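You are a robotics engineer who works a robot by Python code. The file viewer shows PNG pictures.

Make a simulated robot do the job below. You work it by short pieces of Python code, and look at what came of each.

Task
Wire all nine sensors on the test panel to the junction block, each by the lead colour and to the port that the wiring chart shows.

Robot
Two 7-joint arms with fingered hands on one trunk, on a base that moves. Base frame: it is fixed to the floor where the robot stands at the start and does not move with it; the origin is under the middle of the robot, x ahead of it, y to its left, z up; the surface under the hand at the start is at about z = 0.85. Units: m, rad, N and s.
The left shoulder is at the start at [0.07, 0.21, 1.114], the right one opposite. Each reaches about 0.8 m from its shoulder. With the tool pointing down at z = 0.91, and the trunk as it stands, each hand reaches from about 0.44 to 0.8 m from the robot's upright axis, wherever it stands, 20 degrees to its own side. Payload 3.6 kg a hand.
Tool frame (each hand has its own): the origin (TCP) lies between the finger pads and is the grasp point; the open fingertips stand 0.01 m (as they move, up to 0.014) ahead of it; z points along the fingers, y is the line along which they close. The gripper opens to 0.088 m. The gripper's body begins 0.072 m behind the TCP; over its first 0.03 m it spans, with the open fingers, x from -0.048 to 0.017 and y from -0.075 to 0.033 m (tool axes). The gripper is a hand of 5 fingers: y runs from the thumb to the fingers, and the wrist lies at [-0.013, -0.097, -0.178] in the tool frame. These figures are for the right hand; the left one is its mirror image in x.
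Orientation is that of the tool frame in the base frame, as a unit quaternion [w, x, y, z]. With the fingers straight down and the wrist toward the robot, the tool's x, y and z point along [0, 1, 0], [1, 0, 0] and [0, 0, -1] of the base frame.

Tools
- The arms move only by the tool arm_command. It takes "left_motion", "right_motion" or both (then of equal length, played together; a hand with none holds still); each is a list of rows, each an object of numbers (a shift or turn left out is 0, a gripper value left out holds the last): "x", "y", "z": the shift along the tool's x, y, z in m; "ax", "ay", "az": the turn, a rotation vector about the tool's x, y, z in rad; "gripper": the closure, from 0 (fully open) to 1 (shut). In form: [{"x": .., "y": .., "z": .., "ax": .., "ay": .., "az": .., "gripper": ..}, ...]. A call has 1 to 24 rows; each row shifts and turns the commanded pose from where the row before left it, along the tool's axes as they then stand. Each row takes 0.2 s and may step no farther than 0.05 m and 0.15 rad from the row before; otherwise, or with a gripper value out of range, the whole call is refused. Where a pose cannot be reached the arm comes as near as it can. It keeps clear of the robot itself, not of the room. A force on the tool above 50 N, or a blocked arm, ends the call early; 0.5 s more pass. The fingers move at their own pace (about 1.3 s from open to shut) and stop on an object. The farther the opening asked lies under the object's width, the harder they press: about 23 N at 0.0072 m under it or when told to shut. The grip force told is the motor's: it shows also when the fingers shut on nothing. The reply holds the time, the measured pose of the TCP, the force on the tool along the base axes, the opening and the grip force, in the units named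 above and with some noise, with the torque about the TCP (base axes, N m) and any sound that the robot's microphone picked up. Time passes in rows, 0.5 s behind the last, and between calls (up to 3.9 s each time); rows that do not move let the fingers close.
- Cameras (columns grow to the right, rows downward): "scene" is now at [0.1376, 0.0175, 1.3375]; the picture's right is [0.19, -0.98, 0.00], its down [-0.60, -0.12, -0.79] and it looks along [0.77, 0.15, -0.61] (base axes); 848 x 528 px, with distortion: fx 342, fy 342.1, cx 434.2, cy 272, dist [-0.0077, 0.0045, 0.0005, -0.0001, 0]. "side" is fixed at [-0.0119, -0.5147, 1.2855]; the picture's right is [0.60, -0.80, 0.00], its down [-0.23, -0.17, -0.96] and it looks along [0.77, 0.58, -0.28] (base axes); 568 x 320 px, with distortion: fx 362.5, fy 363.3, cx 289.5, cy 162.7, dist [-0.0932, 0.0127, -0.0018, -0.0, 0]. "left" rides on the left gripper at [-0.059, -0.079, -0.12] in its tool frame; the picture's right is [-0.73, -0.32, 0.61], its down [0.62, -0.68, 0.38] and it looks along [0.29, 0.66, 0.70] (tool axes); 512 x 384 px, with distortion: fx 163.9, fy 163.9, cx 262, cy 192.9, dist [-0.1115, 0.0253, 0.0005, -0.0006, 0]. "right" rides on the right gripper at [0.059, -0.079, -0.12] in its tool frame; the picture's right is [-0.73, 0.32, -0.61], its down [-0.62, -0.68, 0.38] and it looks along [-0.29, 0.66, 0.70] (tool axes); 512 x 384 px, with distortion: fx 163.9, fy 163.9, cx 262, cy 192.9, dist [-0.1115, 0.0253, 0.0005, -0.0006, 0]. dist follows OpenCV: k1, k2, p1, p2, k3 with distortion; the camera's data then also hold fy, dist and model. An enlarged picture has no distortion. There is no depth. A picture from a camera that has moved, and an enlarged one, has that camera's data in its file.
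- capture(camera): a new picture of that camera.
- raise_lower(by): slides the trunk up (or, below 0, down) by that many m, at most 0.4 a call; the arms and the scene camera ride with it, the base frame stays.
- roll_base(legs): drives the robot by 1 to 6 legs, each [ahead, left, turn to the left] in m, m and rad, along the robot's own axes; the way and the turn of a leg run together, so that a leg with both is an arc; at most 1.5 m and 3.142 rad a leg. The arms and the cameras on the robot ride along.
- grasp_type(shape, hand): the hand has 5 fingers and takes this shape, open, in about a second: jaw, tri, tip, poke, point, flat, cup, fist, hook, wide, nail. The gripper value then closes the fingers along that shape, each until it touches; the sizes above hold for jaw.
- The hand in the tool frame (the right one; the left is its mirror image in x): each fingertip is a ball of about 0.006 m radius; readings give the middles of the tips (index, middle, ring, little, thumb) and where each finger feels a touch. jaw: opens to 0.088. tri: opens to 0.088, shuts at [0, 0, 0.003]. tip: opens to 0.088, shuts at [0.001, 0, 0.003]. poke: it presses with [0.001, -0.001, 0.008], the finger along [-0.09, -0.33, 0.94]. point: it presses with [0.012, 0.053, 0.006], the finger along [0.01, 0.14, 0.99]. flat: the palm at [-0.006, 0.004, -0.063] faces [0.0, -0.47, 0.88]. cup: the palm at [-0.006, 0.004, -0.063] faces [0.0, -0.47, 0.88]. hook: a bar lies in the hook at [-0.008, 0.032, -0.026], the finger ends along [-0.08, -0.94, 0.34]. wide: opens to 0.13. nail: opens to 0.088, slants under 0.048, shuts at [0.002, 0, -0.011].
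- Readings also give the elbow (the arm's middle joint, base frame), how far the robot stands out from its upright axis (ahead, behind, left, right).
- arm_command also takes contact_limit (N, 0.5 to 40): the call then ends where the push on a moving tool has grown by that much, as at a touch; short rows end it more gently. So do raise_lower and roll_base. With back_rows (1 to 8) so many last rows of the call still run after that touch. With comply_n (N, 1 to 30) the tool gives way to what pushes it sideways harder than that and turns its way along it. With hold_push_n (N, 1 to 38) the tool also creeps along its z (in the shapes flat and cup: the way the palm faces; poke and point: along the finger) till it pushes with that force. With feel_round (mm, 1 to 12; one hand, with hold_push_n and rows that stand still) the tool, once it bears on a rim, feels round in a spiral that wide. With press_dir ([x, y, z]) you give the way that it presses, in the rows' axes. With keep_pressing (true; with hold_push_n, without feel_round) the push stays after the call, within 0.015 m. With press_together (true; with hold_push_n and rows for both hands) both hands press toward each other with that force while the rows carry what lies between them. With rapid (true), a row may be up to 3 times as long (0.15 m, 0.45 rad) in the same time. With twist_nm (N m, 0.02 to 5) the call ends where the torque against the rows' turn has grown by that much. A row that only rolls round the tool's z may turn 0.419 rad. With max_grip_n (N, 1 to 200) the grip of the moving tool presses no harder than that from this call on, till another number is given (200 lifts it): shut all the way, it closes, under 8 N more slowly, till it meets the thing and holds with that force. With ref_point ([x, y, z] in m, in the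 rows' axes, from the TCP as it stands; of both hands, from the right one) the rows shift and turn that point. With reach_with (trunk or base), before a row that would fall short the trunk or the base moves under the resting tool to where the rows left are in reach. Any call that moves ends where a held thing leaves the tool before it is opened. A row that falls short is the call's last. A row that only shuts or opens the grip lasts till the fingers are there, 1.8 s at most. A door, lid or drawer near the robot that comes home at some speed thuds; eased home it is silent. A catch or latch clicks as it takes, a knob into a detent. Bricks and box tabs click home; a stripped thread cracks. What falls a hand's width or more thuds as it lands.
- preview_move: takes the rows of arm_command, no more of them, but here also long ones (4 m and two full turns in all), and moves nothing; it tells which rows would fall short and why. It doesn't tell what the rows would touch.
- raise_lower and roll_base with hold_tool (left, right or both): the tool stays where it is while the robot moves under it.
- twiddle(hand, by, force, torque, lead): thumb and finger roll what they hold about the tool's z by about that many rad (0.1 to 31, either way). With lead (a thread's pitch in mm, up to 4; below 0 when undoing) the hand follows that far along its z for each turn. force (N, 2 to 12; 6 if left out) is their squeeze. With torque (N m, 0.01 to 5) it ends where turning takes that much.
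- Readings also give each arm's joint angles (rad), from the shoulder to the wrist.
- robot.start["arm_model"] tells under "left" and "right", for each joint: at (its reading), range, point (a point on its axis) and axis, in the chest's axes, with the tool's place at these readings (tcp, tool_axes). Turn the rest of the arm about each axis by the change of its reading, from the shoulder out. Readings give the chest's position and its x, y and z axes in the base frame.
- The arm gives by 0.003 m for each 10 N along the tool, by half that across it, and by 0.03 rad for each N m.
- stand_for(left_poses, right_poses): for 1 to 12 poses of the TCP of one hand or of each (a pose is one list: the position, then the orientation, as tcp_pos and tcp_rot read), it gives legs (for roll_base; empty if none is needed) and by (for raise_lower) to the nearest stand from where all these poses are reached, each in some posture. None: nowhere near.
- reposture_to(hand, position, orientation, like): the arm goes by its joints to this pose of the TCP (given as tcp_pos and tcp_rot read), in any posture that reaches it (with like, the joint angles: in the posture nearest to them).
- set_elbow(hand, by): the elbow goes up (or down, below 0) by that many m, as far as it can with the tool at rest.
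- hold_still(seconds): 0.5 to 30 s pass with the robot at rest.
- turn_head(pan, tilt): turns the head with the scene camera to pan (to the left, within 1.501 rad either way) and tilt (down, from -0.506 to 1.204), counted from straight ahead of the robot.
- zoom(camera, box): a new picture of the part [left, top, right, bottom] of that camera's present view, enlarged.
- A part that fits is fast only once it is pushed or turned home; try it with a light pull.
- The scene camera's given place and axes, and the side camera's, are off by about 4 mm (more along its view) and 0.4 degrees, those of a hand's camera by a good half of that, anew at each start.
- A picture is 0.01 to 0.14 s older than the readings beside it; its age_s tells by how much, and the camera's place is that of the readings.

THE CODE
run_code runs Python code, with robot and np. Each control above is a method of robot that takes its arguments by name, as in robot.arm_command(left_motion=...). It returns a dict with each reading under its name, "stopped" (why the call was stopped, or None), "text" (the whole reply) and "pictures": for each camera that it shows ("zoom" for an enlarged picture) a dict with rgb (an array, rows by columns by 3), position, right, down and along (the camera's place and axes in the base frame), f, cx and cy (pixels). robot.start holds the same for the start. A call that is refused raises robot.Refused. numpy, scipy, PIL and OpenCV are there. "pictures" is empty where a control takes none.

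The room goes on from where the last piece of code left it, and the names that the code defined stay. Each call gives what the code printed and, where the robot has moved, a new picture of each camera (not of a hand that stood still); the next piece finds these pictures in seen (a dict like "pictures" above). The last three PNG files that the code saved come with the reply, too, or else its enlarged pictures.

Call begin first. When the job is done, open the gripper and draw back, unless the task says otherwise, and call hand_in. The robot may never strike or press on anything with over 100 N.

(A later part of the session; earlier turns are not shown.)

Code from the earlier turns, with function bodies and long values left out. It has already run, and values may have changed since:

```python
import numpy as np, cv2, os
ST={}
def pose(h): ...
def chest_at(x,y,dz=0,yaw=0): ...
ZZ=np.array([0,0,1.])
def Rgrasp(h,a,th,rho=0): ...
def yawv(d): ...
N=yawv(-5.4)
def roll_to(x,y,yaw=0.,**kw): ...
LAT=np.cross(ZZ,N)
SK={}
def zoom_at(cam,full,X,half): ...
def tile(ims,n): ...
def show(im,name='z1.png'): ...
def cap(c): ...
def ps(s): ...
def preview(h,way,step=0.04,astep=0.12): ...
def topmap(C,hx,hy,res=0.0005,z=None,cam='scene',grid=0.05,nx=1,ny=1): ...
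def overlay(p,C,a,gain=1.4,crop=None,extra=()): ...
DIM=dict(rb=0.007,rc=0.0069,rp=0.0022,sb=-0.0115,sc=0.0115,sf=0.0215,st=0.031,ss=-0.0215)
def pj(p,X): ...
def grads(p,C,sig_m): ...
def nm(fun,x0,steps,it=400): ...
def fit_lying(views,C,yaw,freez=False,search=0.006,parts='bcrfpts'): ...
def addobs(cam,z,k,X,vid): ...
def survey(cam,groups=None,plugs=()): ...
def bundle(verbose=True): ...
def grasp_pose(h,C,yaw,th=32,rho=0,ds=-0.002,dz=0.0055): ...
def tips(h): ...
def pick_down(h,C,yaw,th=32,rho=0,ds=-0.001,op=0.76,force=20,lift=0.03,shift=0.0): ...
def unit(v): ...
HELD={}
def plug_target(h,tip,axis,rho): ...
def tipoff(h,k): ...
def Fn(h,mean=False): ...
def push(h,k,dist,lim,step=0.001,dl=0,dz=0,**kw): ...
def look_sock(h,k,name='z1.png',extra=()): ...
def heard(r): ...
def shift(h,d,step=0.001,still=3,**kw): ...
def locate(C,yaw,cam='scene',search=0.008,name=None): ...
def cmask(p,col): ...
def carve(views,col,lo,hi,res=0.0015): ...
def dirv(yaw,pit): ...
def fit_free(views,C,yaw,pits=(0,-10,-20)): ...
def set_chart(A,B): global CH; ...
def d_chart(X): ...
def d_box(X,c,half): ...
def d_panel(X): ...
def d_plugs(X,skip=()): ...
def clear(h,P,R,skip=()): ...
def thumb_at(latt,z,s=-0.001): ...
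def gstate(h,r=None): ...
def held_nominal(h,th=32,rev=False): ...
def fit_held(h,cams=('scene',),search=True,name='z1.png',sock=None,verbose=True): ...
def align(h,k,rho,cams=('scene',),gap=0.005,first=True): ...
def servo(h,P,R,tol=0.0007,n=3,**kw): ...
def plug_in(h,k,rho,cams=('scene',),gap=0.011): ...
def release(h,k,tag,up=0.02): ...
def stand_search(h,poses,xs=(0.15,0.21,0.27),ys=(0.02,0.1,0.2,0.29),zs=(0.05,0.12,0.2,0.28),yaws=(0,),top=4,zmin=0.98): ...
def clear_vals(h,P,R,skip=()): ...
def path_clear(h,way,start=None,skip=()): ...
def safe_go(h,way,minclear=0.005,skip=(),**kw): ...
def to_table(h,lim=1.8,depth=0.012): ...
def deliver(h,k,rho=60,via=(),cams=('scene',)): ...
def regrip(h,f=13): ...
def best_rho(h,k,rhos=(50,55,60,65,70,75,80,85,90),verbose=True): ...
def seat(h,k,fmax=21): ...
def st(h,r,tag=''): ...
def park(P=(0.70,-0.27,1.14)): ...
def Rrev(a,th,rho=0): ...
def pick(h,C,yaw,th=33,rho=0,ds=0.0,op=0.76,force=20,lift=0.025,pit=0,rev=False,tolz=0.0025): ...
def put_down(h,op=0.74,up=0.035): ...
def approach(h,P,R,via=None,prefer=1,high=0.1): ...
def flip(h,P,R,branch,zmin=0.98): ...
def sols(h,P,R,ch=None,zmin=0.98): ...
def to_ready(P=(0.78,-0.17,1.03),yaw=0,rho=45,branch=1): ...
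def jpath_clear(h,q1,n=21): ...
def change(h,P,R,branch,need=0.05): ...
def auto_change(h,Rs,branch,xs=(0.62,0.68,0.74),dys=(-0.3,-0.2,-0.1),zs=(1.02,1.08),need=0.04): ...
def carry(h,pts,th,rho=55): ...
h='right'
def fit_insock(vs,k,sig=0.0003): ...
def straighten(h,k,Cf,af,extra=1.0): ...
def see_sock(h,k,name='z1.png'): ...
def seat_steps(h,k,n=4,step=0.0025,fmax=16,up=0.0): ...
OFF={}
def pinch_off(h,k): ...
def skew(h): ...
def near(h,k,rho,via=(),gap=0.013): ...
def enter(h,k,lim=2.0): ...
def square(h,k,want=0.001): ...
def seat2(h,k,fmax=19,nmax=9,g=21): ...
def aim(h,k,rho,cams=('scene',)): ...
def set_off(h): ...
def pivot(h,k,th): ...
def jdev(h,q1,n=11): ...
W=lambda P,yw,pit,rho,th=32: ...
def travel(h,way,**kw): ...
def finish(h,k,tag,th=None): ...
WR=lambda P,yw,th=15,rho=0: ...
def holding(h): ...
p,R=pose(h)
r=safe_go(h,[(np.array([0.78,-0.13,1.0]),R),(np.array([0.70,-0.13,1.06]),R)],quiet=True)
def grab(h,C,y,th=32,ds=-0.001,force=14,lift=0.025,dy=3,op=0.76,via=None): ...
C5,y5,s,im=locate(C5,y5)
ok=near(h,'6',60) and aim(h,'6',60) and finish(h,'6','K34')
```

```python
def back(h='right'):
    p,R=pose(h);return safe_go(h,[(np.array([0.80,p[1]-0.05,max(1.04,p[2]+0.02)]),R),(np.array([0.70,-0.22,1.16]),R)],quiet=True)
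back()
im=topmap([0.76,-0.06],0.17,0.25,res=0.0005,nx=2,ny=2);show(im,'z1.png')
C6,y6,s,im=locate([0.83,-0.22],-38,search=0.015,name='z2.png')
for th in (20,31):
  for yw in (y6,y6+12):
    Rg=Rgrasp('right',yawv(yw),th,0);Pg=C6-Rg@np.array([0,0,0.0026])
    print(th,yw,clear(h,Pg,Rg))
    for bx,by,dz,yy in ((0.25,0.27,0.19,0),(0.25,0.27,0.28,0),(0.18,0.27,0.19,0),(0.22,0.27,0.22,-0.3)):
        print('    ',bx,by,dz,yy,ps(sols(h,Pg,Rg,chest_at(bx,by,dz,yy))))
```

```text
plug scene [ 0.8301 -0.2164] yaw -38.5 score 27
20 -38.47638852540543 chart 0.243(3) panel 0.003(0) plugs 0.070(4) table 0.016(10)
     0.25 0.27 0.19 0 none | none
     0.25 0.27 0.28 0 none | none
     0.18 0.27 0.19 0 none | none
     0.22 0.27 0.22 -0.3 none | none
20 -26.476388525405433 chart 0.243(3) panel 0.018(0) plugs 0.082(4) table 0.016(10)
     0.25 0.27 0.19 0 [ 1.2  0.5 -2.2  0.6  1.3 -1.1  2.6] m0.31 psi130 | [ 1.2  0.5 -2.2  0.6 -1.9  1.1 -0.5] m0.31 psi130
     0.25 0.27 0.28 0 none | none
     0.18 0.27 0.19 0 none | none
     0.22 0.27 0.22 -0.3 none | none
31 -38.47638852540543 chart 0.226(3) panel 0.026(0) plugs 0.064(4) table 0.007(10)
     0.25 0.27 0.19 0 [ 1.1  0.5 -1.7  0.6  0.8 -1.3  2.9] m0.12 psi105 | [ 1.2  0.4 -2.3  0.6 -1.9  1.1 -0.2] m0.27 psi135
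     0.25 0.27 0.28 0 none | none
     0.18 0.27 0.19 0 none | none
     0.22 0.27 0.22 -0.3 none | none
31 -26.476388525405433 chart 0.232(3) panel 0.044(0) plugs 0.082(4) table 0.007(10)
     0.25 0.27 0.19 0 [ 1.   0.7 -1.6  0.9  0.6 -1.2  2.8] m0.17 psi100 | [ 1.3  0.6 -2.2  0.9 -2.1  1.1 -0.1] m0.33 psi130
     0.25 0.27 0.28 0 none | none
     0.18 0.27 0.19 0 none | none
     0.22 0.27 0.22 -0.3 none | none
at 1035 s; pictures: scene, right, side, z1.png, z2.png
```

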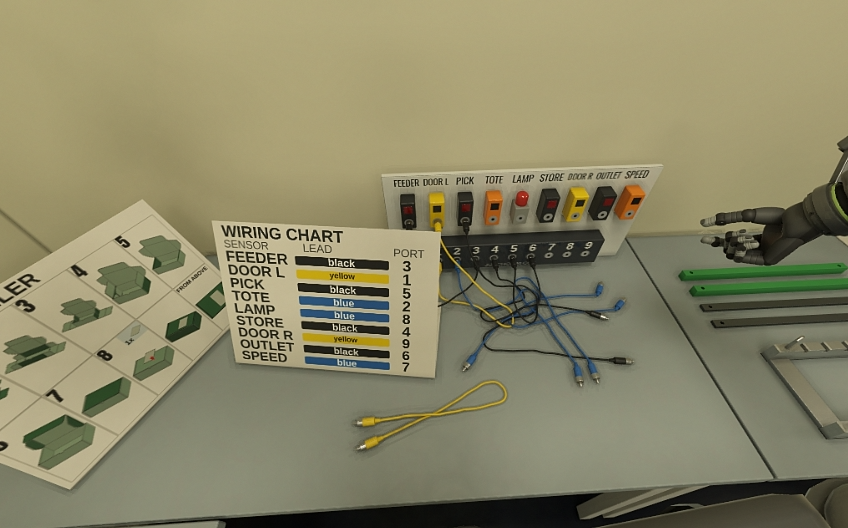

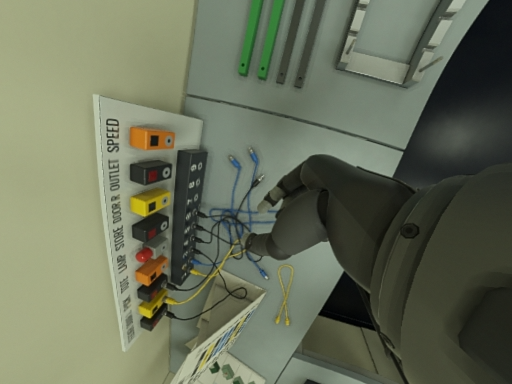

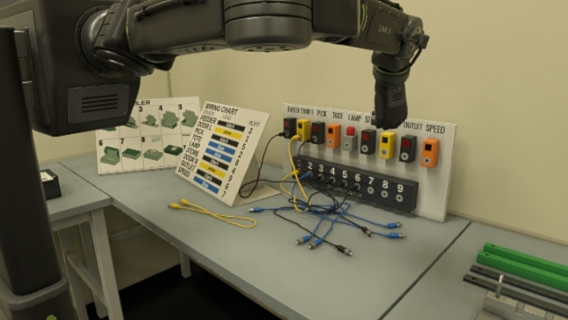

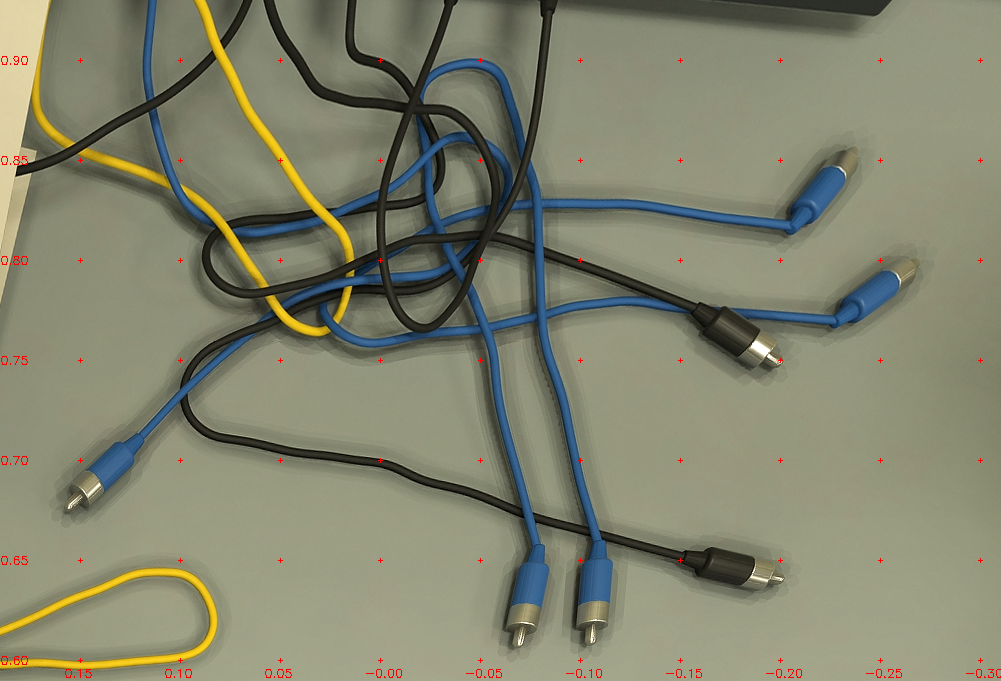

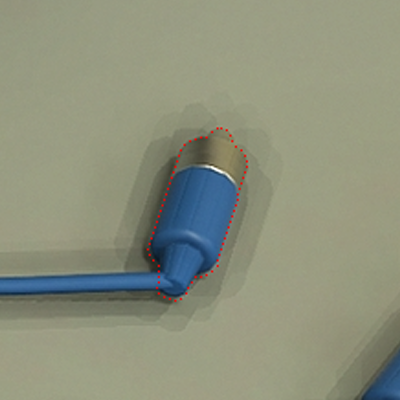

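```python
Rg=Rgrasp(h,yawv(y6+13),31,0);Pg=C6-Rg@np.array([0,0,0.0026])
via=[W((0.78,-0.21,1.02),0,0,25),(Pg+ZZ*0.08,Rg)]
ok=grab(h,C6,y6,th=31,dy=13,via=via);print(ok,ST['right_joint angles'])
if ok: o=fit_held(h,('scene',))
```

```text
down: tips z [0.8576 0.8577] mid-plug mm (along,lat,z) [-1.1  0.2  0.6] F [0.8, -0.6, 3.0] touch [None, None, None, None, [-0.0041, -0.0194, 0.0105]]
w 0.0091 g 14.4 F [-0.2, 0.4, 4.1] tips [[0.0016, 0.0104, 0.0036], [-0.0071, -0.0029, -0.0447], [0.0013, -0.011, 0.002]] touch [[0.001, 0.0066, 0.0038], None, [0.0003, -0.0079, 0.0023]]
True [1.049, 0.747, -1.623, 1.005, 0.607, -1.304, 2.854]
held c [ 0.002  -0.0001  0.0034] tilt 32.0 side 5.2 scores [33.0, 0.3] w 0.0088 g 5.7 F [-0.1 -0.2 -0.4]
at 1047 s; pictures: scene, right, side, z1.png
```

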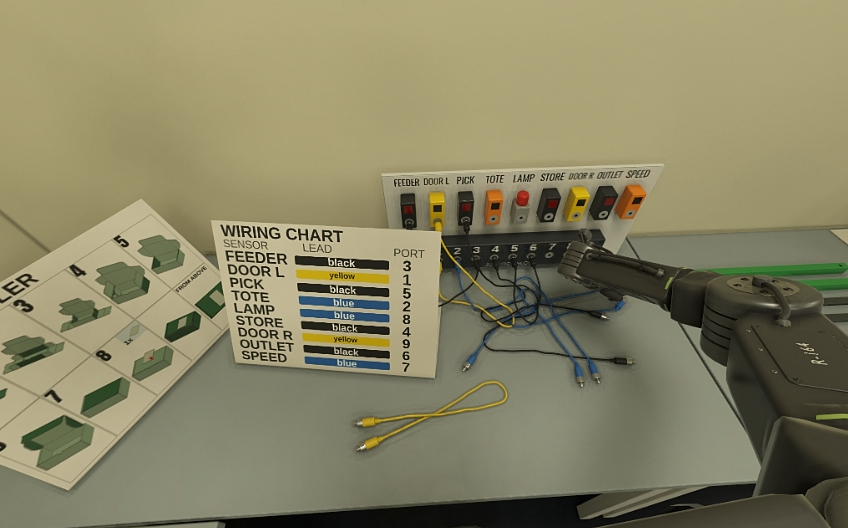

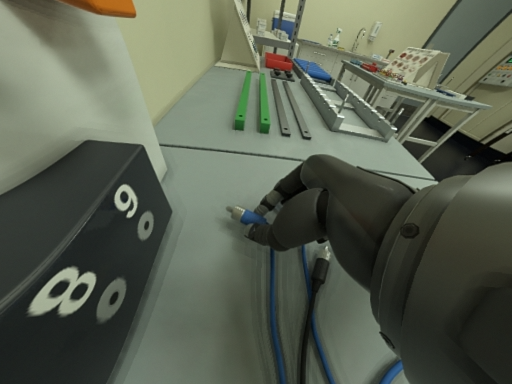

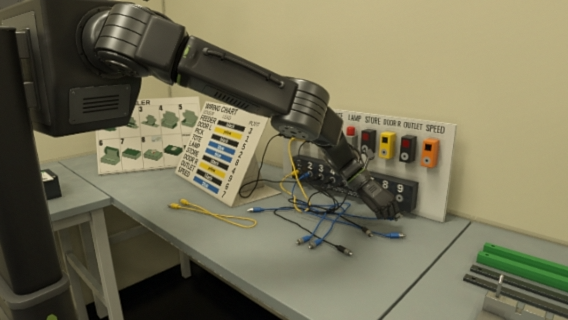

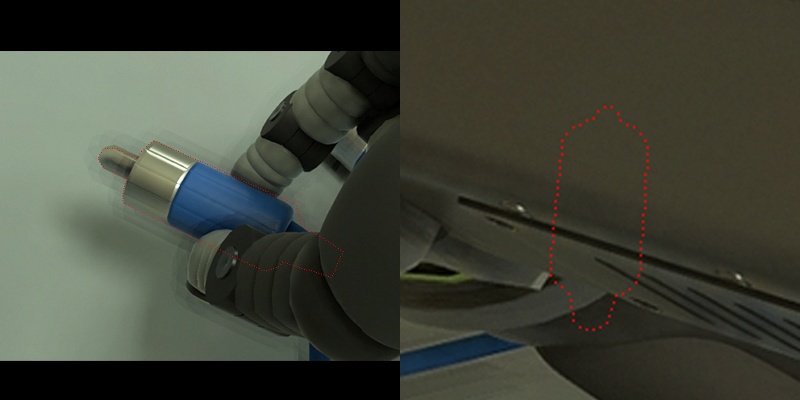

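```python
ok=travel(h,[W((0.845,-0.20,0.92),-12,8,30),W((0.86,-0.15,0.94),-5,12,55),W((0.866,-0.115,0.925),-5,5,60)])
if ok:
    o=fit_held(h,('scene',),sock='7')
    ok=o['tilt']>24 and o['tilt']<45 and near(h,'7',60) and aim(h,'7',60) and finish(h,'7','B34')
print(ok)
```

```text
[ 0.846 -0.202  0.919] F [0.5, 0.3, -0.1] w 0.0089 g 6.7  []
 [ 0.859 -0.15   0.939] F [0.6, -0.6, 0.0] w 0.0097 g 6.6  []
 [ 0.866 -0.114  0.924] F [-0.5, -0.8, 0.3] w 0.0097 g 6.3  []
held c [-0.     -0.0005  0.0027] tilt 34.4 side 3.2 scores [18.8, 32.9] w 0.0098 g 6.5 F [ 0.2 -0.1  0.2]
   tip-socket mm: along -20.6 lat -6.0 z 19.3; axis lat 1.3 up 1.1 deg; socket seen right(-0.3,3.4) scene(-0.1,-0.2)
held c [0.0012 0.0001 0.0034] tilt 33.9 side 1.5 scores [34.4, 32.0] w 0.0082 g 6.7 F [-0.2 -0.3 -0.1]
   tip-socket mm: along -12.4 lat -0.1 z 0.8; axis lat 0.2 up 1.7 deg; socket seen right(0.3,-0.0) scene(-0.0,-0.2)
   chart 0.312(4) panel 0.024(8) plugs 0.052(10) table 0.026(9)
held c [ 0.0015 -0.0003  0.0038] tilt 34.2 side 0.9 scores [36.1, 25.1] w 0.0082 g 5.9 F [0.1 0.1 0.2]
   tip-socket mm: along -4.9 lat 1.1 z 0.4; axis lat 0.7 up 0.6 deg; socket seen right(-0.3,0.6) scene(0.0,-0.1)
  pinch at s=-1.4 off [-0.  -0.5  0. ] skew 2.7
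  enter [-0.1 -1.   1.9] [ 0.4 -0.2  0.1] []
  enter [ 1.7 -0.6  0.1] [-0.2 -0.7  0.2] []
  enter [3.5 0.8 0.1] [-2.1 -0.2 -0. ] []
in socket: depth 1.6 mm, yaw off 0.9, pitch 1.2, off 0.2 0.1 score 57
  tips on plug [array([ 1.3, -4.9, -8.7]), array([-0.1,  5.3,  9.4])]
  grip [-29.1  -1.5  -0.3] [-0.4 -0.2 -0.2] skew 2.8 g 9.6
  seat [-28.   -1.   -1.7] [-2.6 -0.8 -0.8] skew 3.6 w 0.0070 g 21.4 []  
  seat [-26.1  -1.2  -1.1] [-4.  -1.1 -1.5] skew 3.6 w 0.0062 g 21.5 []  
  seat [-24.7  -1.2  -1.3] [-5.8 -1.7 -2.3] skew 4.6 w 0.0062 g 21.0 []  
  seat [-23.9  -0.3   0.1] [-8.2 -2.4 -3. ] skew 4.6 w 0.0063 g 21.7 []  
  seat [-23.2  -1.1   0.3] [-11.1  -2.4  -2.7] skew 4.5 w 0.0062 g 21.1 []  
  seat [-20.1  -0.6   2. ] [-10.2  -2.2  -1.6] skew 3.5 w 0.0062 g 21.1 ['heard: snap']  
snap True
pull test [(np.float64(10.7), -4.0, []), (np.float64(10.4), -3.0, []), (np.float64(9.9), 0.8, []), (np.float64(9.5), 3.5, [])]
True
at 1078 s; pictures: scene, right, side, z1.png, z2.png
```

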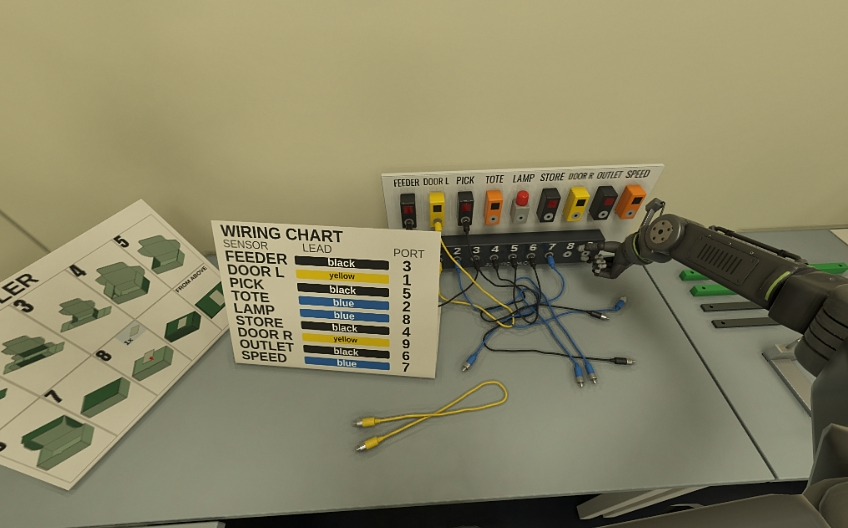

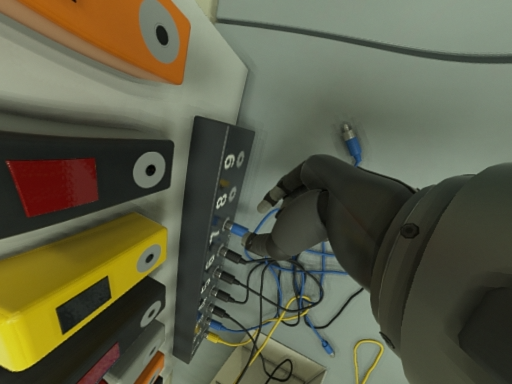

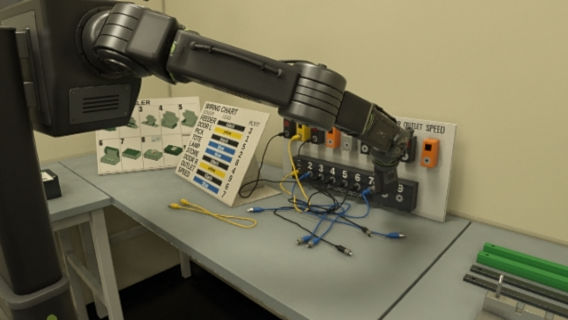

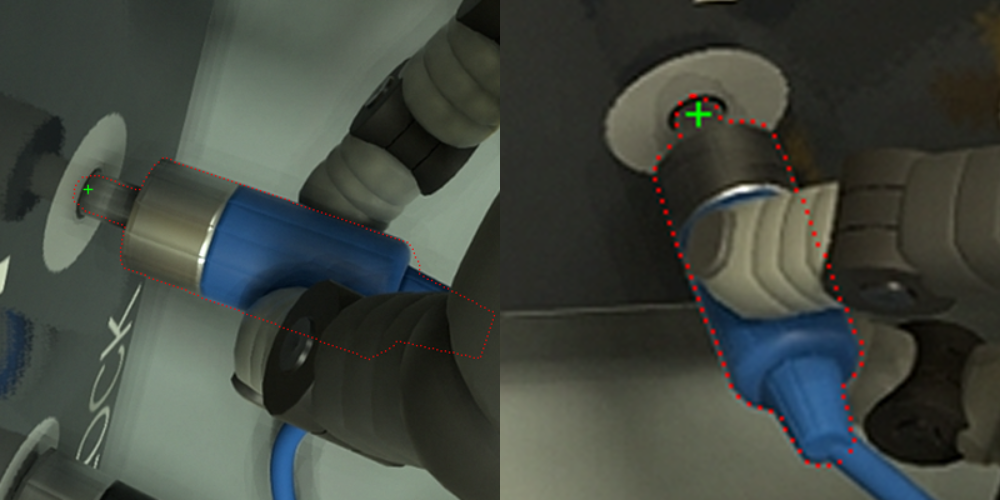

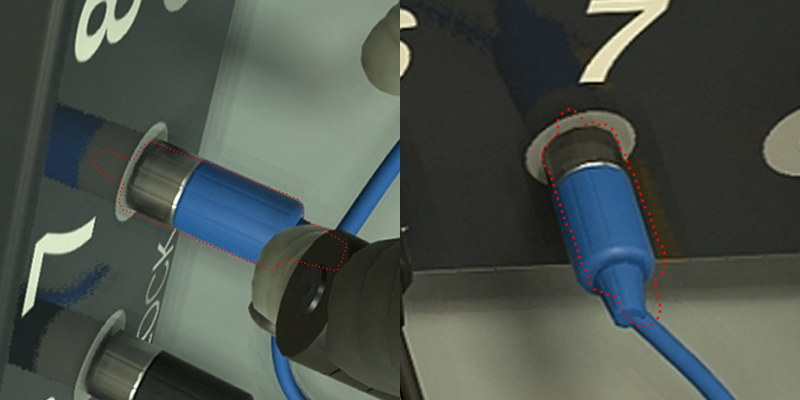

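```python
back()
im=topmap([0.76,-0.06],0.17,0.25,res=0.0005,nx=2,ny=2);show(im,'z1.png')
C7,y7,s,im=locate([0.635,-0.106],178,search=0.012,name='z2.png')
Rg=Rgrasp('right',yawv(y7),31,0);Pg=C7-Rg@np.array([0,0,0.0026]);print(clear(h,Pg,Rg))
for bx,by,dz,yy in ((0.25,0.27,0.19,0),(0.25,0.15,0.19,0),(0.25,0.15,0.28,0),(0.25,0.05,0.19,0),(0.15,0.1,0.19,0)):
    print('    ',bx,by,dz,yy,ps(sols(h,Pg,Rg,chest_at(bx,by,dz,yy))))
print(ST['right_joint angles'])
```

```text
plug scene [ 0.6384 -0.0992] yaw 174.9 score 43
chart 0.270(9) panel 0.135(3) plugs 0.136(5) table 0.007(10)
     0.25 0.27 0.19 0 [ 1.2  0.8 -2.3  0.8  2.8 -1.4 -1.8] m0.03 psi140 | [ 1.3  0.8 -2.4  0.8 -0.3  1.4  1.3] m0.04 psi145
     0.25 0.15 0.19 0 [ 1.2  0.8 -2.   1.2  2.5 -1.1 -1.4] m0.29 psi119 | [ 1.3  0.8 -2.2  1.2 -0.5  1.1  1.6] m0.31 psi125
     0.25 0.15 0.28 0 [ 1.   0.5 -2.   0.6  2.7 -1.2 -1.7] m0.18 psi125 | [ 1.   0.5 -2.3  0.6 -0.2  1.2  1.4] m0.21 psi140
     0.25 0.05 0.19 0 [ 1.2  0.7 -1.9  1.3  2.4 -1.  -1.2] m0.43 psi110 | [ 1.2  0.7 -2.1  1.3 -0.6  0.9  1.9] m0.47 psi115
     0.15 0.1 0.19 0 none | none
[1.103, 1.777, -1.171, 1.747, 1.944, -0.993, 1.995]
at 1080 s; pictures: scene, right, side, z1.png, z2.png
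```

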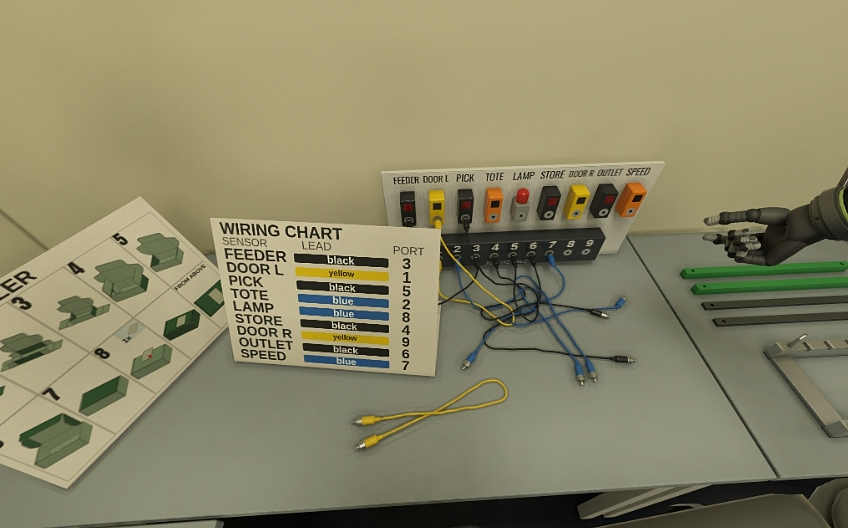

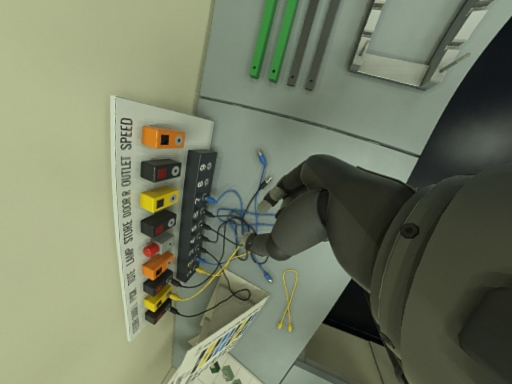

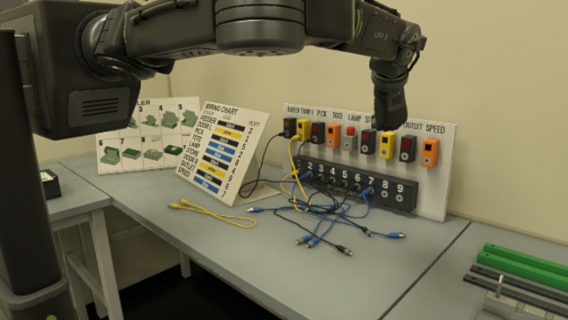

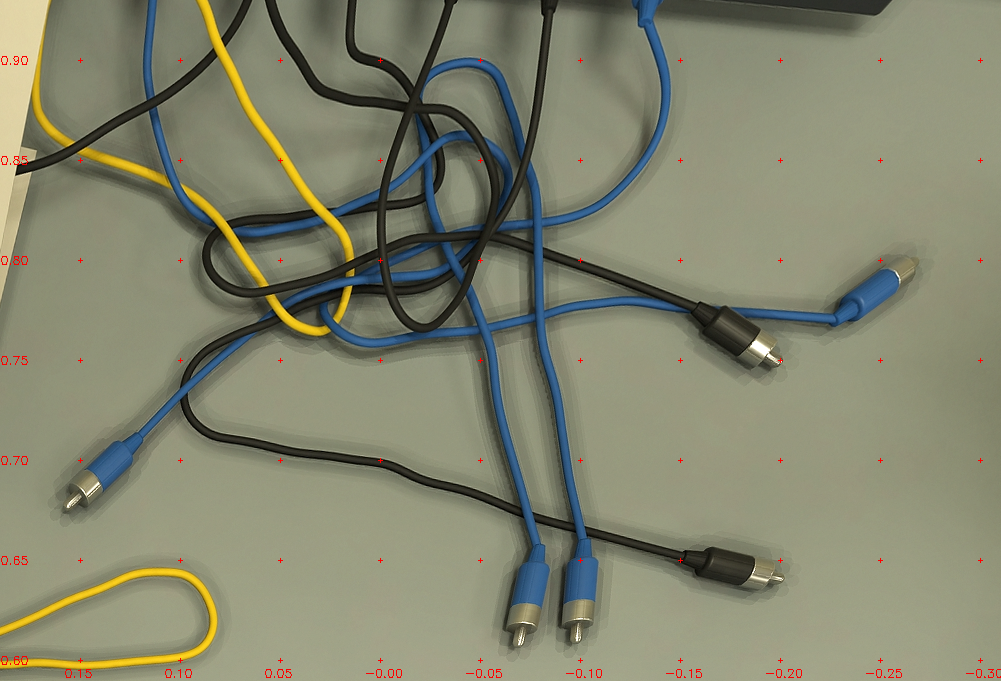

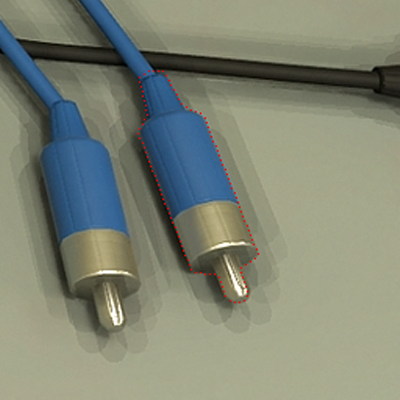

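```python
roll_to(0.25,0.10,0.0);print(pose(h)[0])
Rg=Rgrasp('right',yawv(y7+2),31,0);Pg=C7-Rg@np.array([0,0,0.0026])
way=[W((0.70,-0.25,1.08),45,0,10),W((0.66,-0.18,1.02),100,0,0),W((0.64,-0.12,0.98),140,0,0),(Pg+ZZ*0.08,Rg)]
print(preview(h,way+[(Pg,Rg)])[:300],path_clear(h,way))
```

```text
base [0.2525 0.0977 0.004 ] chest [0.2507, 0.1018, 1.3046] None
[ 0.703  -0.3832  1.1598]
every row is in reach
right fingertips at the last pose, as now bent (base frame): [[0.639, -0.08, 0.856], [0.665, -0.104, 0.889], [0.681, -0.105, 0.888], [0.692, -0.108, 0.888], [0.637, -0.117, 0.857]] [0.267  0.132  0.1624 0.0805]
at 1082 s; pictures: scene, right, left, side
```

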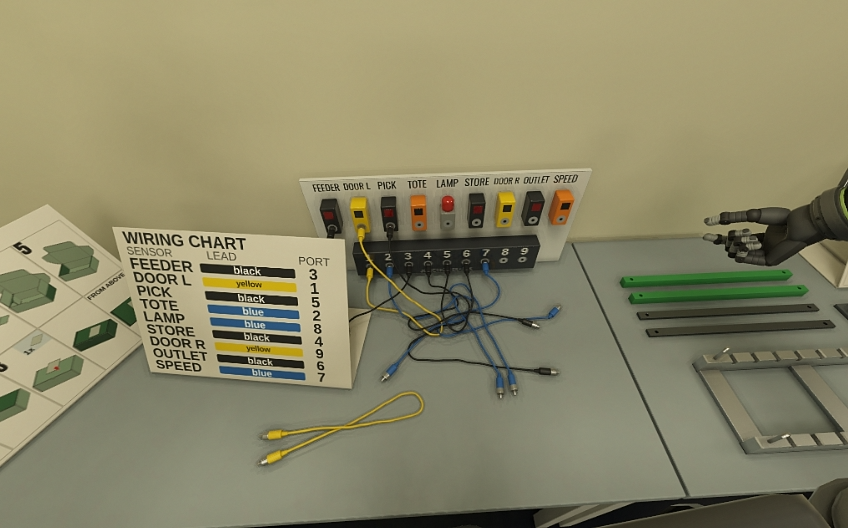

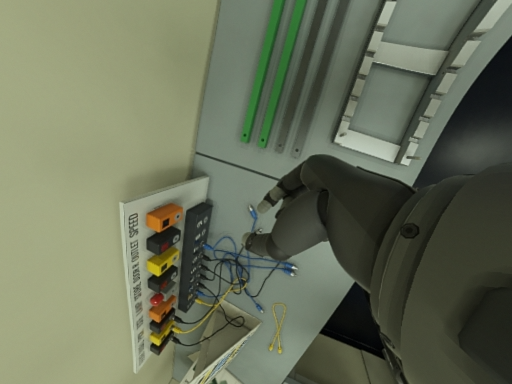

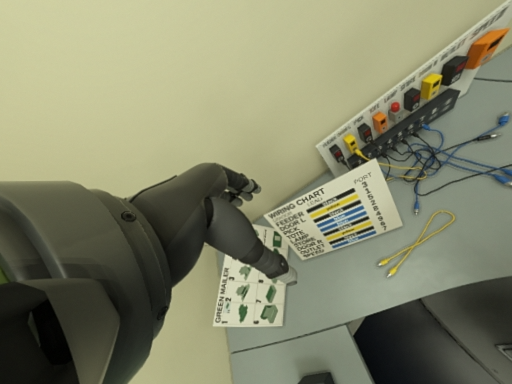

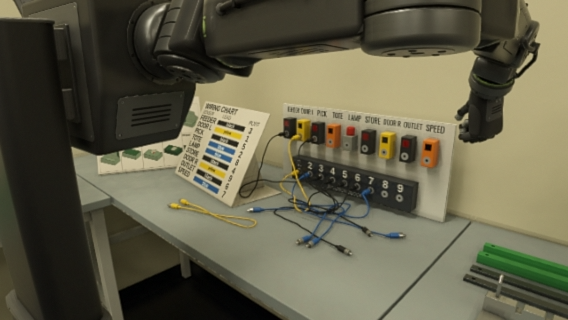

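```python
r=safe_go(h,way+[(Pg+ZZ*0.035,Rg)],grip=0.79);print(ST['right_joint angles'])
def find_route(h,mk,opts):
    for o in opts:
        way=mk(*o);pv=preview(h,way);c=path_clear(h,way)
        print(o,'OK' if 'fall short' not in pv else pv[28:120],np.round(c,3))
        if 'fall short' not in pv and c[:3].min()>0.005: return way
mk=lambda r1,r2,p:[W((0.66,-0.12,0.95),150,p,r1),W((0.69,-0.15,1.0),100,p,r2),W((0.74,-0.18,1.02),50,8,10),W((0.80,-0.19,1.0),10,10,50),W((0.862,-0.16,0.925),-5,5,62)]
route=find_route(h,mk,[(0,0,0),(-10,-10,0),(10,10,0),(0,0,15),(0,-20,10),(15,20,15)])
vs=[zoom_at(c,cap(c),C7,0.045) for c in ('right','scene')]
show(tile([overlay(v,C7,yawv(y7),crop=0.05) for v in vs],2),'z1.png')
```

```text
t=1090.1 stopped=None
 right pos [ 0.6396 -0.0988  0.8938] F [0.4, -1.1, 0.9] T [0.0, 0.01, 0.0] w 0.0150 g 0.1 q [ 0.9   0.85 -1.41  1.37  2.06 -1.27 -1.09] elb [ 0.5  -0.32  1.17]
 EX: right joints allow a turn about the tool's z of: [3.142, -0.349]
  err 0.0006 m 0.003 rad
[0.902, 0.85, -1.408, 1.372, 2.061, -1.269, -1.086]
(0, 0, 0) OK [0.27  0.044 0.044 0.041]
at 1090 s; pictures: scene, right, side, z1.png
```

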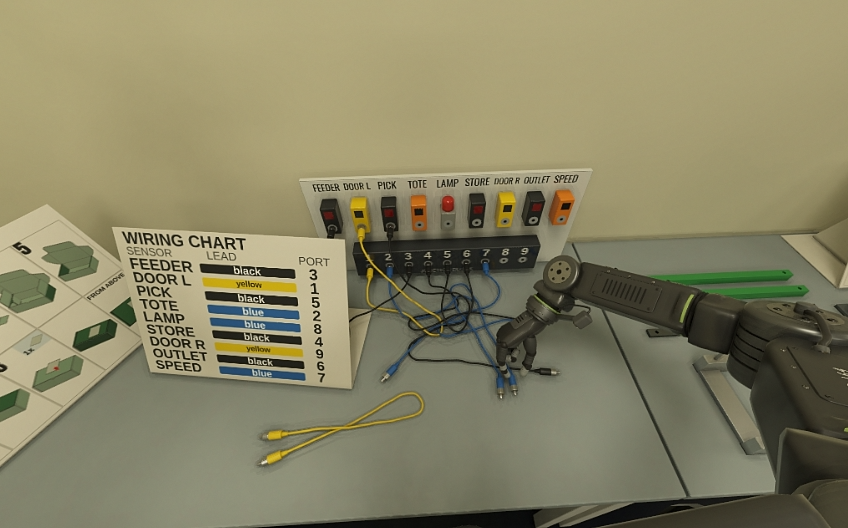

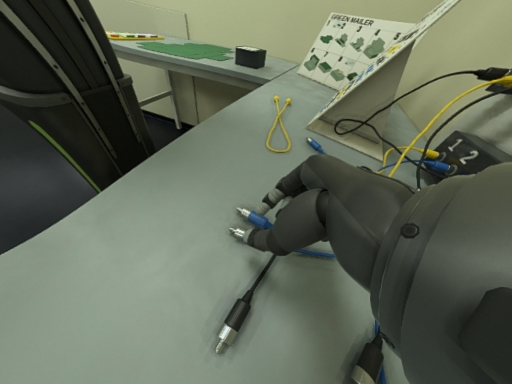

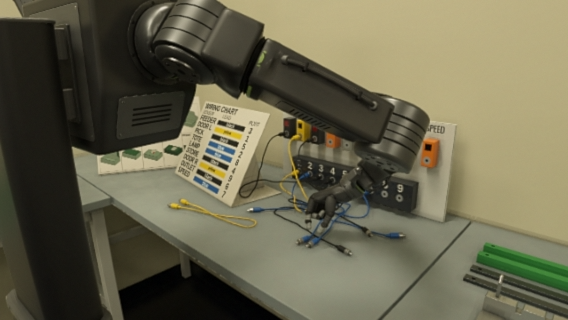

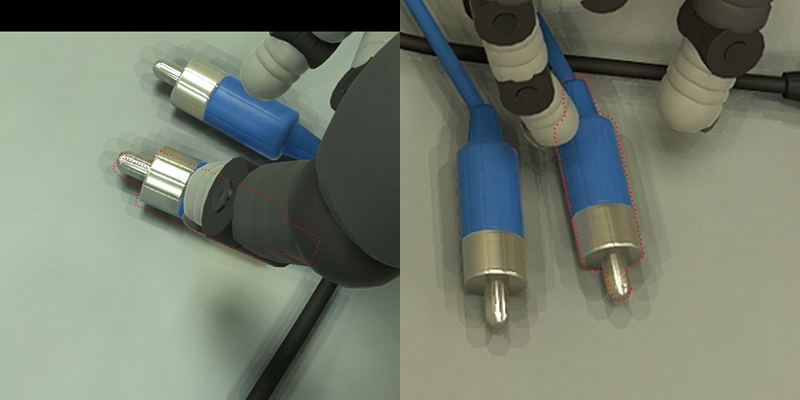

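```python
print(ST['right_fingertips'][0],ST['right_fingertips'][4])
ok=pick(h,C7-yawv(y7)*0.001+np.array([0,-0.0015,0]),y7+2,th=31,force=14,op=0.79,lift=0.025);print(ok)
if ok: o=fit_held(h,('scene',))
```

```text
[-0.001, 0.0159, 0.004] [-0.0009, -0.0158, 0.0027]
down: tips z [0.8565 0.8584] mid-plug mm (along,lat,z) [ 0.9 -0.1  0.5] F [-0.8, 0.9, -0.7] touch None
w 0.0087 g 5.9 F [0.5, 0.0, 1.0] tips [[0.0011, 0.0084, 0.0045], [-0.0067, -0.0025, -0.048], [-0.0004, -0.0117, 0.0023]] touch [[0.0003, 0.0063, 0.002], None, [-0.0004, -0.0075, 0.0032]]
True
held c [-0.0005 -0.0012  0.004 ] tilt 31.9 side -5.7 scores [34.6, 31.0] w 0.0087 g 6.0 F [-0.  -0.1 -0.3]
at 1098 s; pictures: scene, right, side, z1.png
```

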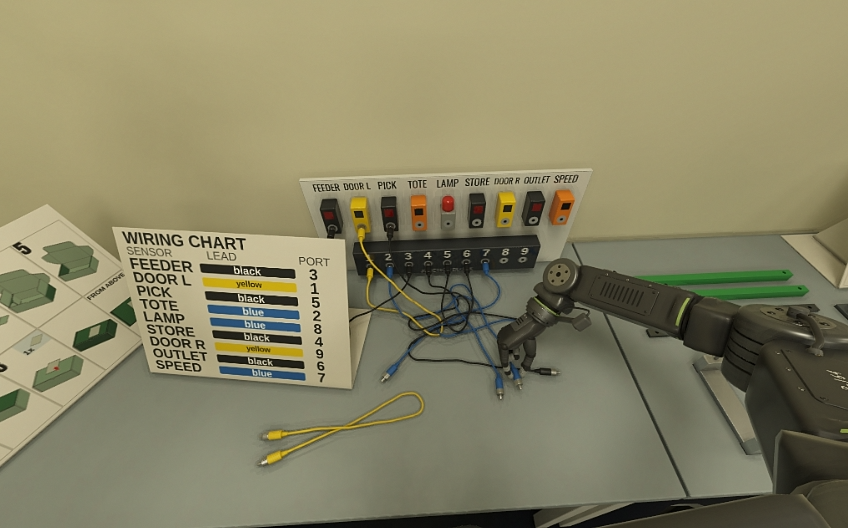

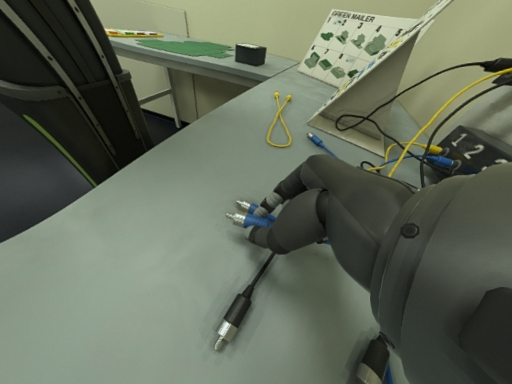

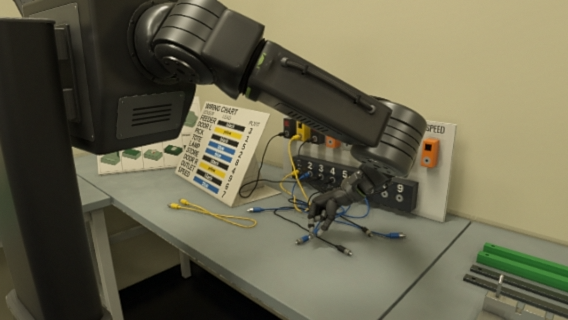

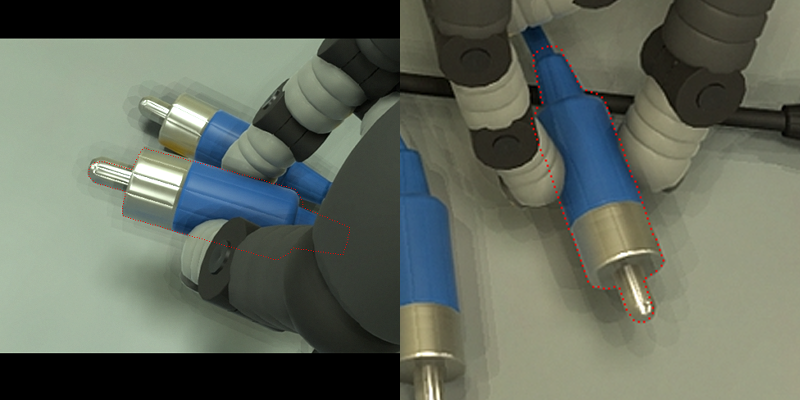

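```python
ok=travel(h,[W((0.665,-0.12,0.95),150,5,0),W((0.70,-0.15,0.995),100,8,0),W((0.75,-0.18,1.01),50,10,10),W((0.81,-0.19,0.99),10,12,50),W((0.862,-0.16,0.925),-5,5,62)])
print(ok,ST['right_joint angles'])
if ok: o=fit_held(h,('scene',),sock='8')
```

```text
[ 0.665 -0.121  0.952] F [0.1, -0.1, -0.4] w 0.0074 g 5.7  []
 [ 0.699 -0.149  0.994] F [1.0, 0.3, 0.0] w 0.0074 g 6.3  []
 [ 0.751 -0.18   1.011] F [0.5, -0.1, -0.2] w 0.0092 g 5.8  []
 [ 0.81  -0.191  0.988] F [-1.3, 0.5, 0.3] w 0.0092 g 7.0  []
 [ 0.862 -0.159  0.925] F [0.3, -0.8, -0.4] w 0.0082 g 5.9  []
True [0.81, 0.902, -1.197, 1.401, 1.154, -0.628, 2.567]
held c [-0.0004 -0.0022  0.0035] tilt 15.1 side -0.6 scores [31.1, 27.4] w 0.0078 g 6.1 F [-0.5 -0.   0. ]
   tip-socket mm: along -22.4 lat -12.7 z 27.7; axis lat -14.4 up 12.9 deg; socket seen right(-1.0,2.1) scene(0.0,-0.2)
at 1109 s; pictures: scene, right, side, z1.png
```

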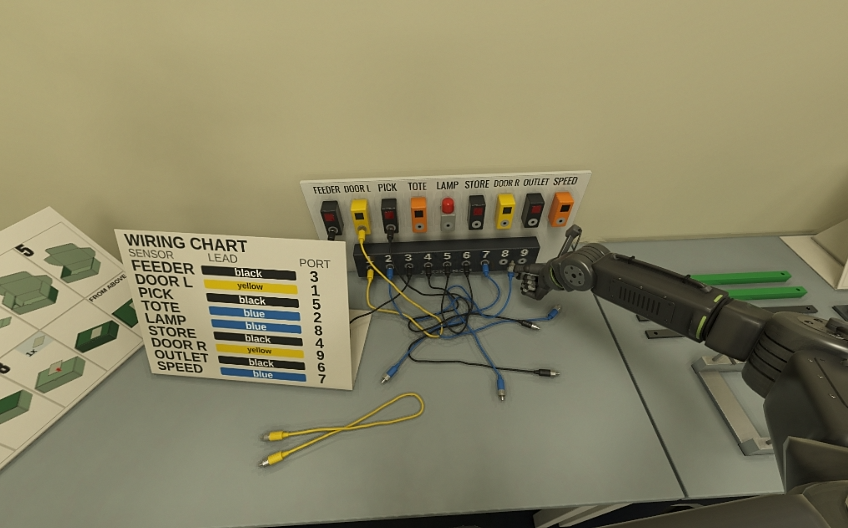

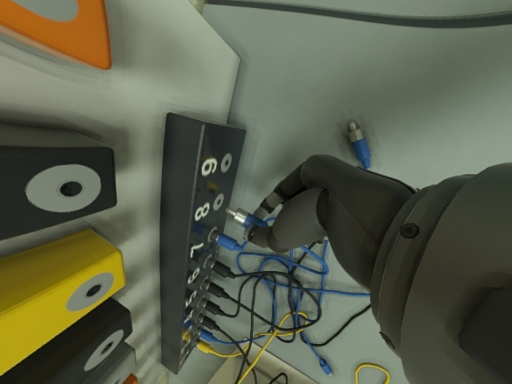

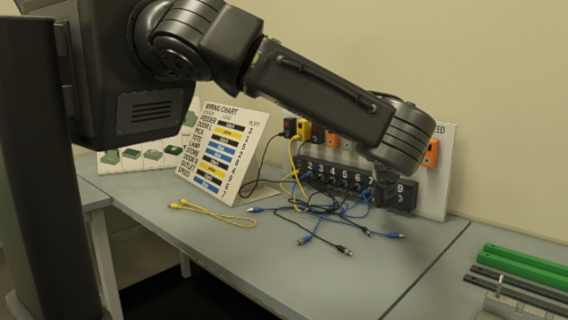

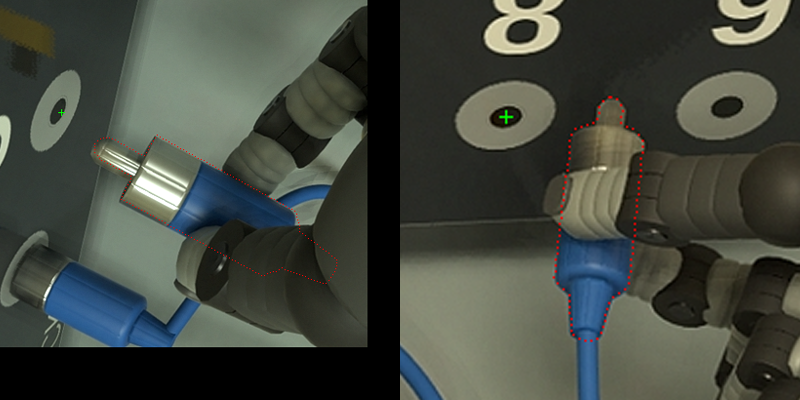

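```python
print(best_rho(h,'8',rhos=(55,60,65,70,75,80,85,90,95)))
for rho in (60,70,80,90):
    P,R=plug_target(h,SK['8']+N*0.003,N,rho);print(rho,clear(h,P,R),ps(sols(h,P,R)))
```

```text
[(55, [0.362, -0.015, 0.059]), (60, [0.367, -0.009, 0.061]), (65, [0.371, -0.021, 0.062]), (70, [0.375, -0.026, 0.061]), (75, [0.378, -0.026, 0.061]), (80, [0.38, -0.018, 0.06]), (85, [0.379, -0.008, 0.059]), (90, [0.378, 0.006, 0.058]), (95, [0.377, 0.01, 0.057])]
(np.float64(0.009553821743018456), 95)
60 chart 0.374(7) panel -0.008(0) plugs 0.061(7) table 0.029(9) [ 1.2  0.7 -1.8  0.9  2.  -0.8  1.8] m0.60 psi105 | [ 1.2  0.7 -1.8  0.9 -1.1  0.8 -1.3] m0.60 psi105
70 chart 0.382(7) panel -0.016(0) plugs 0.064(10) table 0.021(9) [ 1.   0.6 -1.3  0.7  2.  -1.   1.6] m0.44 psi85 | [ 1.   0.6 -1.3  0.7 -1.2  1.  -1.5] m0.44 psi85
80 chart 0.387(10) panel -0.016(0) plugs 0.063(10) table 0.015(9) [ 0.9  0.4 -0.6  0.4  1.6 -1.2  1.4] m0.11 psi50 | [ 0.9  0.4 -0.6  0.4 -1.5  1.2 -1.8] m0.11 psi50
90 chart 0.386(10) panel 0.006(0) plugs 0.061(10) table 0.009(8) none | none
at 1109 s; pictures: none, as the robot has not moved
```

```python
def angled(h,k,th,rho,gap):
    R=Rgrasp(h,N,th,rho);c,a=HELD[h];return SK[k]-N*gap-R@(c+a*DIM['st']),R
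P,R=angled(h,'8',29,62,0.012);print(clear(h,P+N*0.025,R))
r=safe_go(h,[(P-N*0.006,R),(P,R)],step=0.012,quiet=True,minclear=0.002)
o=fit_held(h,('scene',),sock='8')
P,R=angled(h,'8',29,62,0.005);r=servo(h,P,R,contact_limit=4)
o=fit_held(h,('scene',),sock='8',search=False);print(set_off(h),OFF[h],skew(h))
```

```text
chart 0.362(5) panel 0.011(0) plugs 0.049(10) table 0.021(9)
held c [-0.0004 -0.0012  0.0037] tilt 14.4 side -1.6 scores [35.5, 21.0] w 0.0078 g 6.2 F [ 0.5 -0.4  0.5]
   tip-socket mm: along -11.8 lat -1.1 z 0.2; axis lat -12.0 up 8.4 deg; socket seen right(-2.1,2.1) scene(-0.0,-0.1)
held c [ 0.0005 -0.0007  0.0029] tilt 14.4 side -1.3 scores [32.5, 18.0] w 0.0078 g 5.9 F [ 0.1 -0.2 -0.2]
   tip-socket mm: along -4.4 lat -0.9 z -0.8; axis lat -12.3 up 7.9 deg; socket seen right(-0.4,0.8) scene(-0.0,-0.1)
0.0004116288603053228 [ 0.0001 -0.0004 -0.0004] -0.0005581028756403065
at 1113 s; pictures: scene, right, side, z1.png
```

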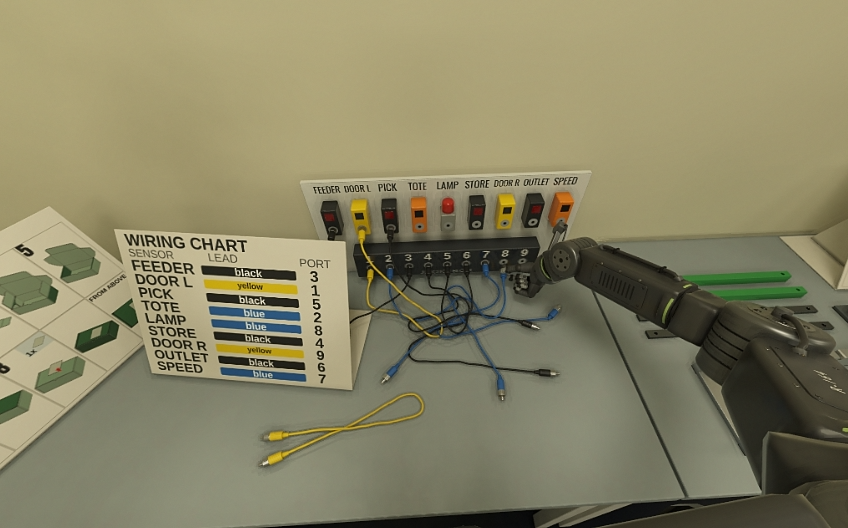

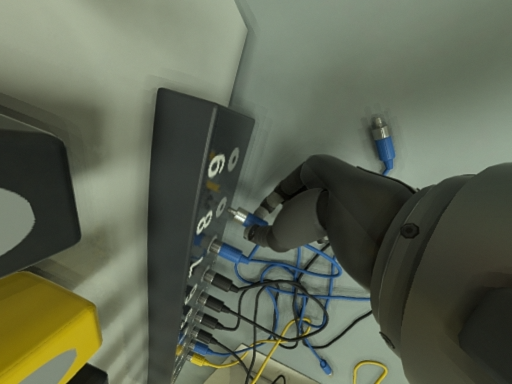

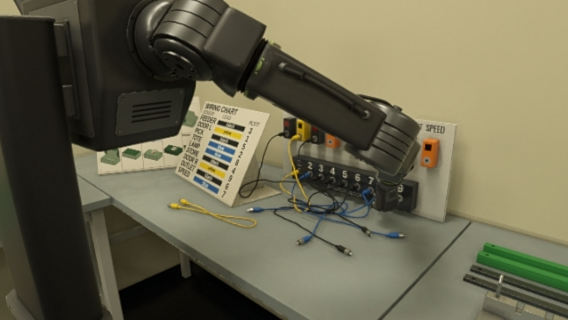

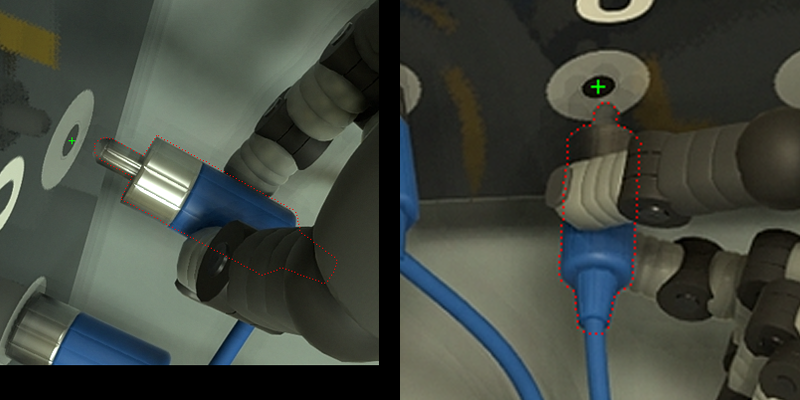

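```python
def centre(h,k,pre=1.5,n=8):
    for i in range(n):
        d=pinch_off(h,k);F=Fn(h,True);c=-(LAT*d[1]+ZZ*d[2])
        if np.linalg.norm(c)<0.0013: break
        if np.linalg.norm(c)>0.002: c=unit(c)*0.002
        ax=-0.0005 if F[0]<-pre-1.2 else (0.0005 if F[0]>-pre+0.7 else 0)
        r=shift(h,c+N*ax,step=0.001,still=2);print('  centre',np.round(pinch_off(h,k)*1000,1),Fn(h,True))
if enter(h,'8',lim=1.6):
    centre(h,'8')
    Cf,af,x=see_sock(h,'8')
```

```text
enter [-0.4 -0.4  0.5] [-0.   0.1 -0.4] []
  enter [0.9 0.6 1.9] [0.3 0.2 0. ] []
  enter [ 3.  -1.5 -0.1] [-1.3  0.  -0.8] []
  enter [4.6 1.  0. ] [-4.  -0.1 -1.2] []
  centre [-26.5   5.4  -4. ] [-2.6  0.7 -0.8]
  centre [-24.5   2.9  -2.8] [-3.5  0.9 -1.3]
  centre [-24.7   0.9  -1.8] [-3.6  0.8 -1.7]
  centre [-26.3   1.1   0.8] [-2.1  0.8 -1.6]
  centre [-26.3   1.1   0.8] [-2.   0.7 -1.4]
  centre [-24.2  -1.1  -1. ] [-2.3  0.5 -0.5]
  centre [-23.4   1.2   0.4] [-1.2  0.2 -0.4]
  centre [-25.3  -0.9  -0.2] [-0.7  0.1 -0.3]
in socket: depth 2.9 mm, yaw off 0.1, pitch 0.6, off 0.3 0.1 score 54
  tips on plug [array([ 2.8, -6. , -8.9]), array([ 2.7,  3.3, 10. ])]
at 1128 s; pictures: scene, right, side, z1.png
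```

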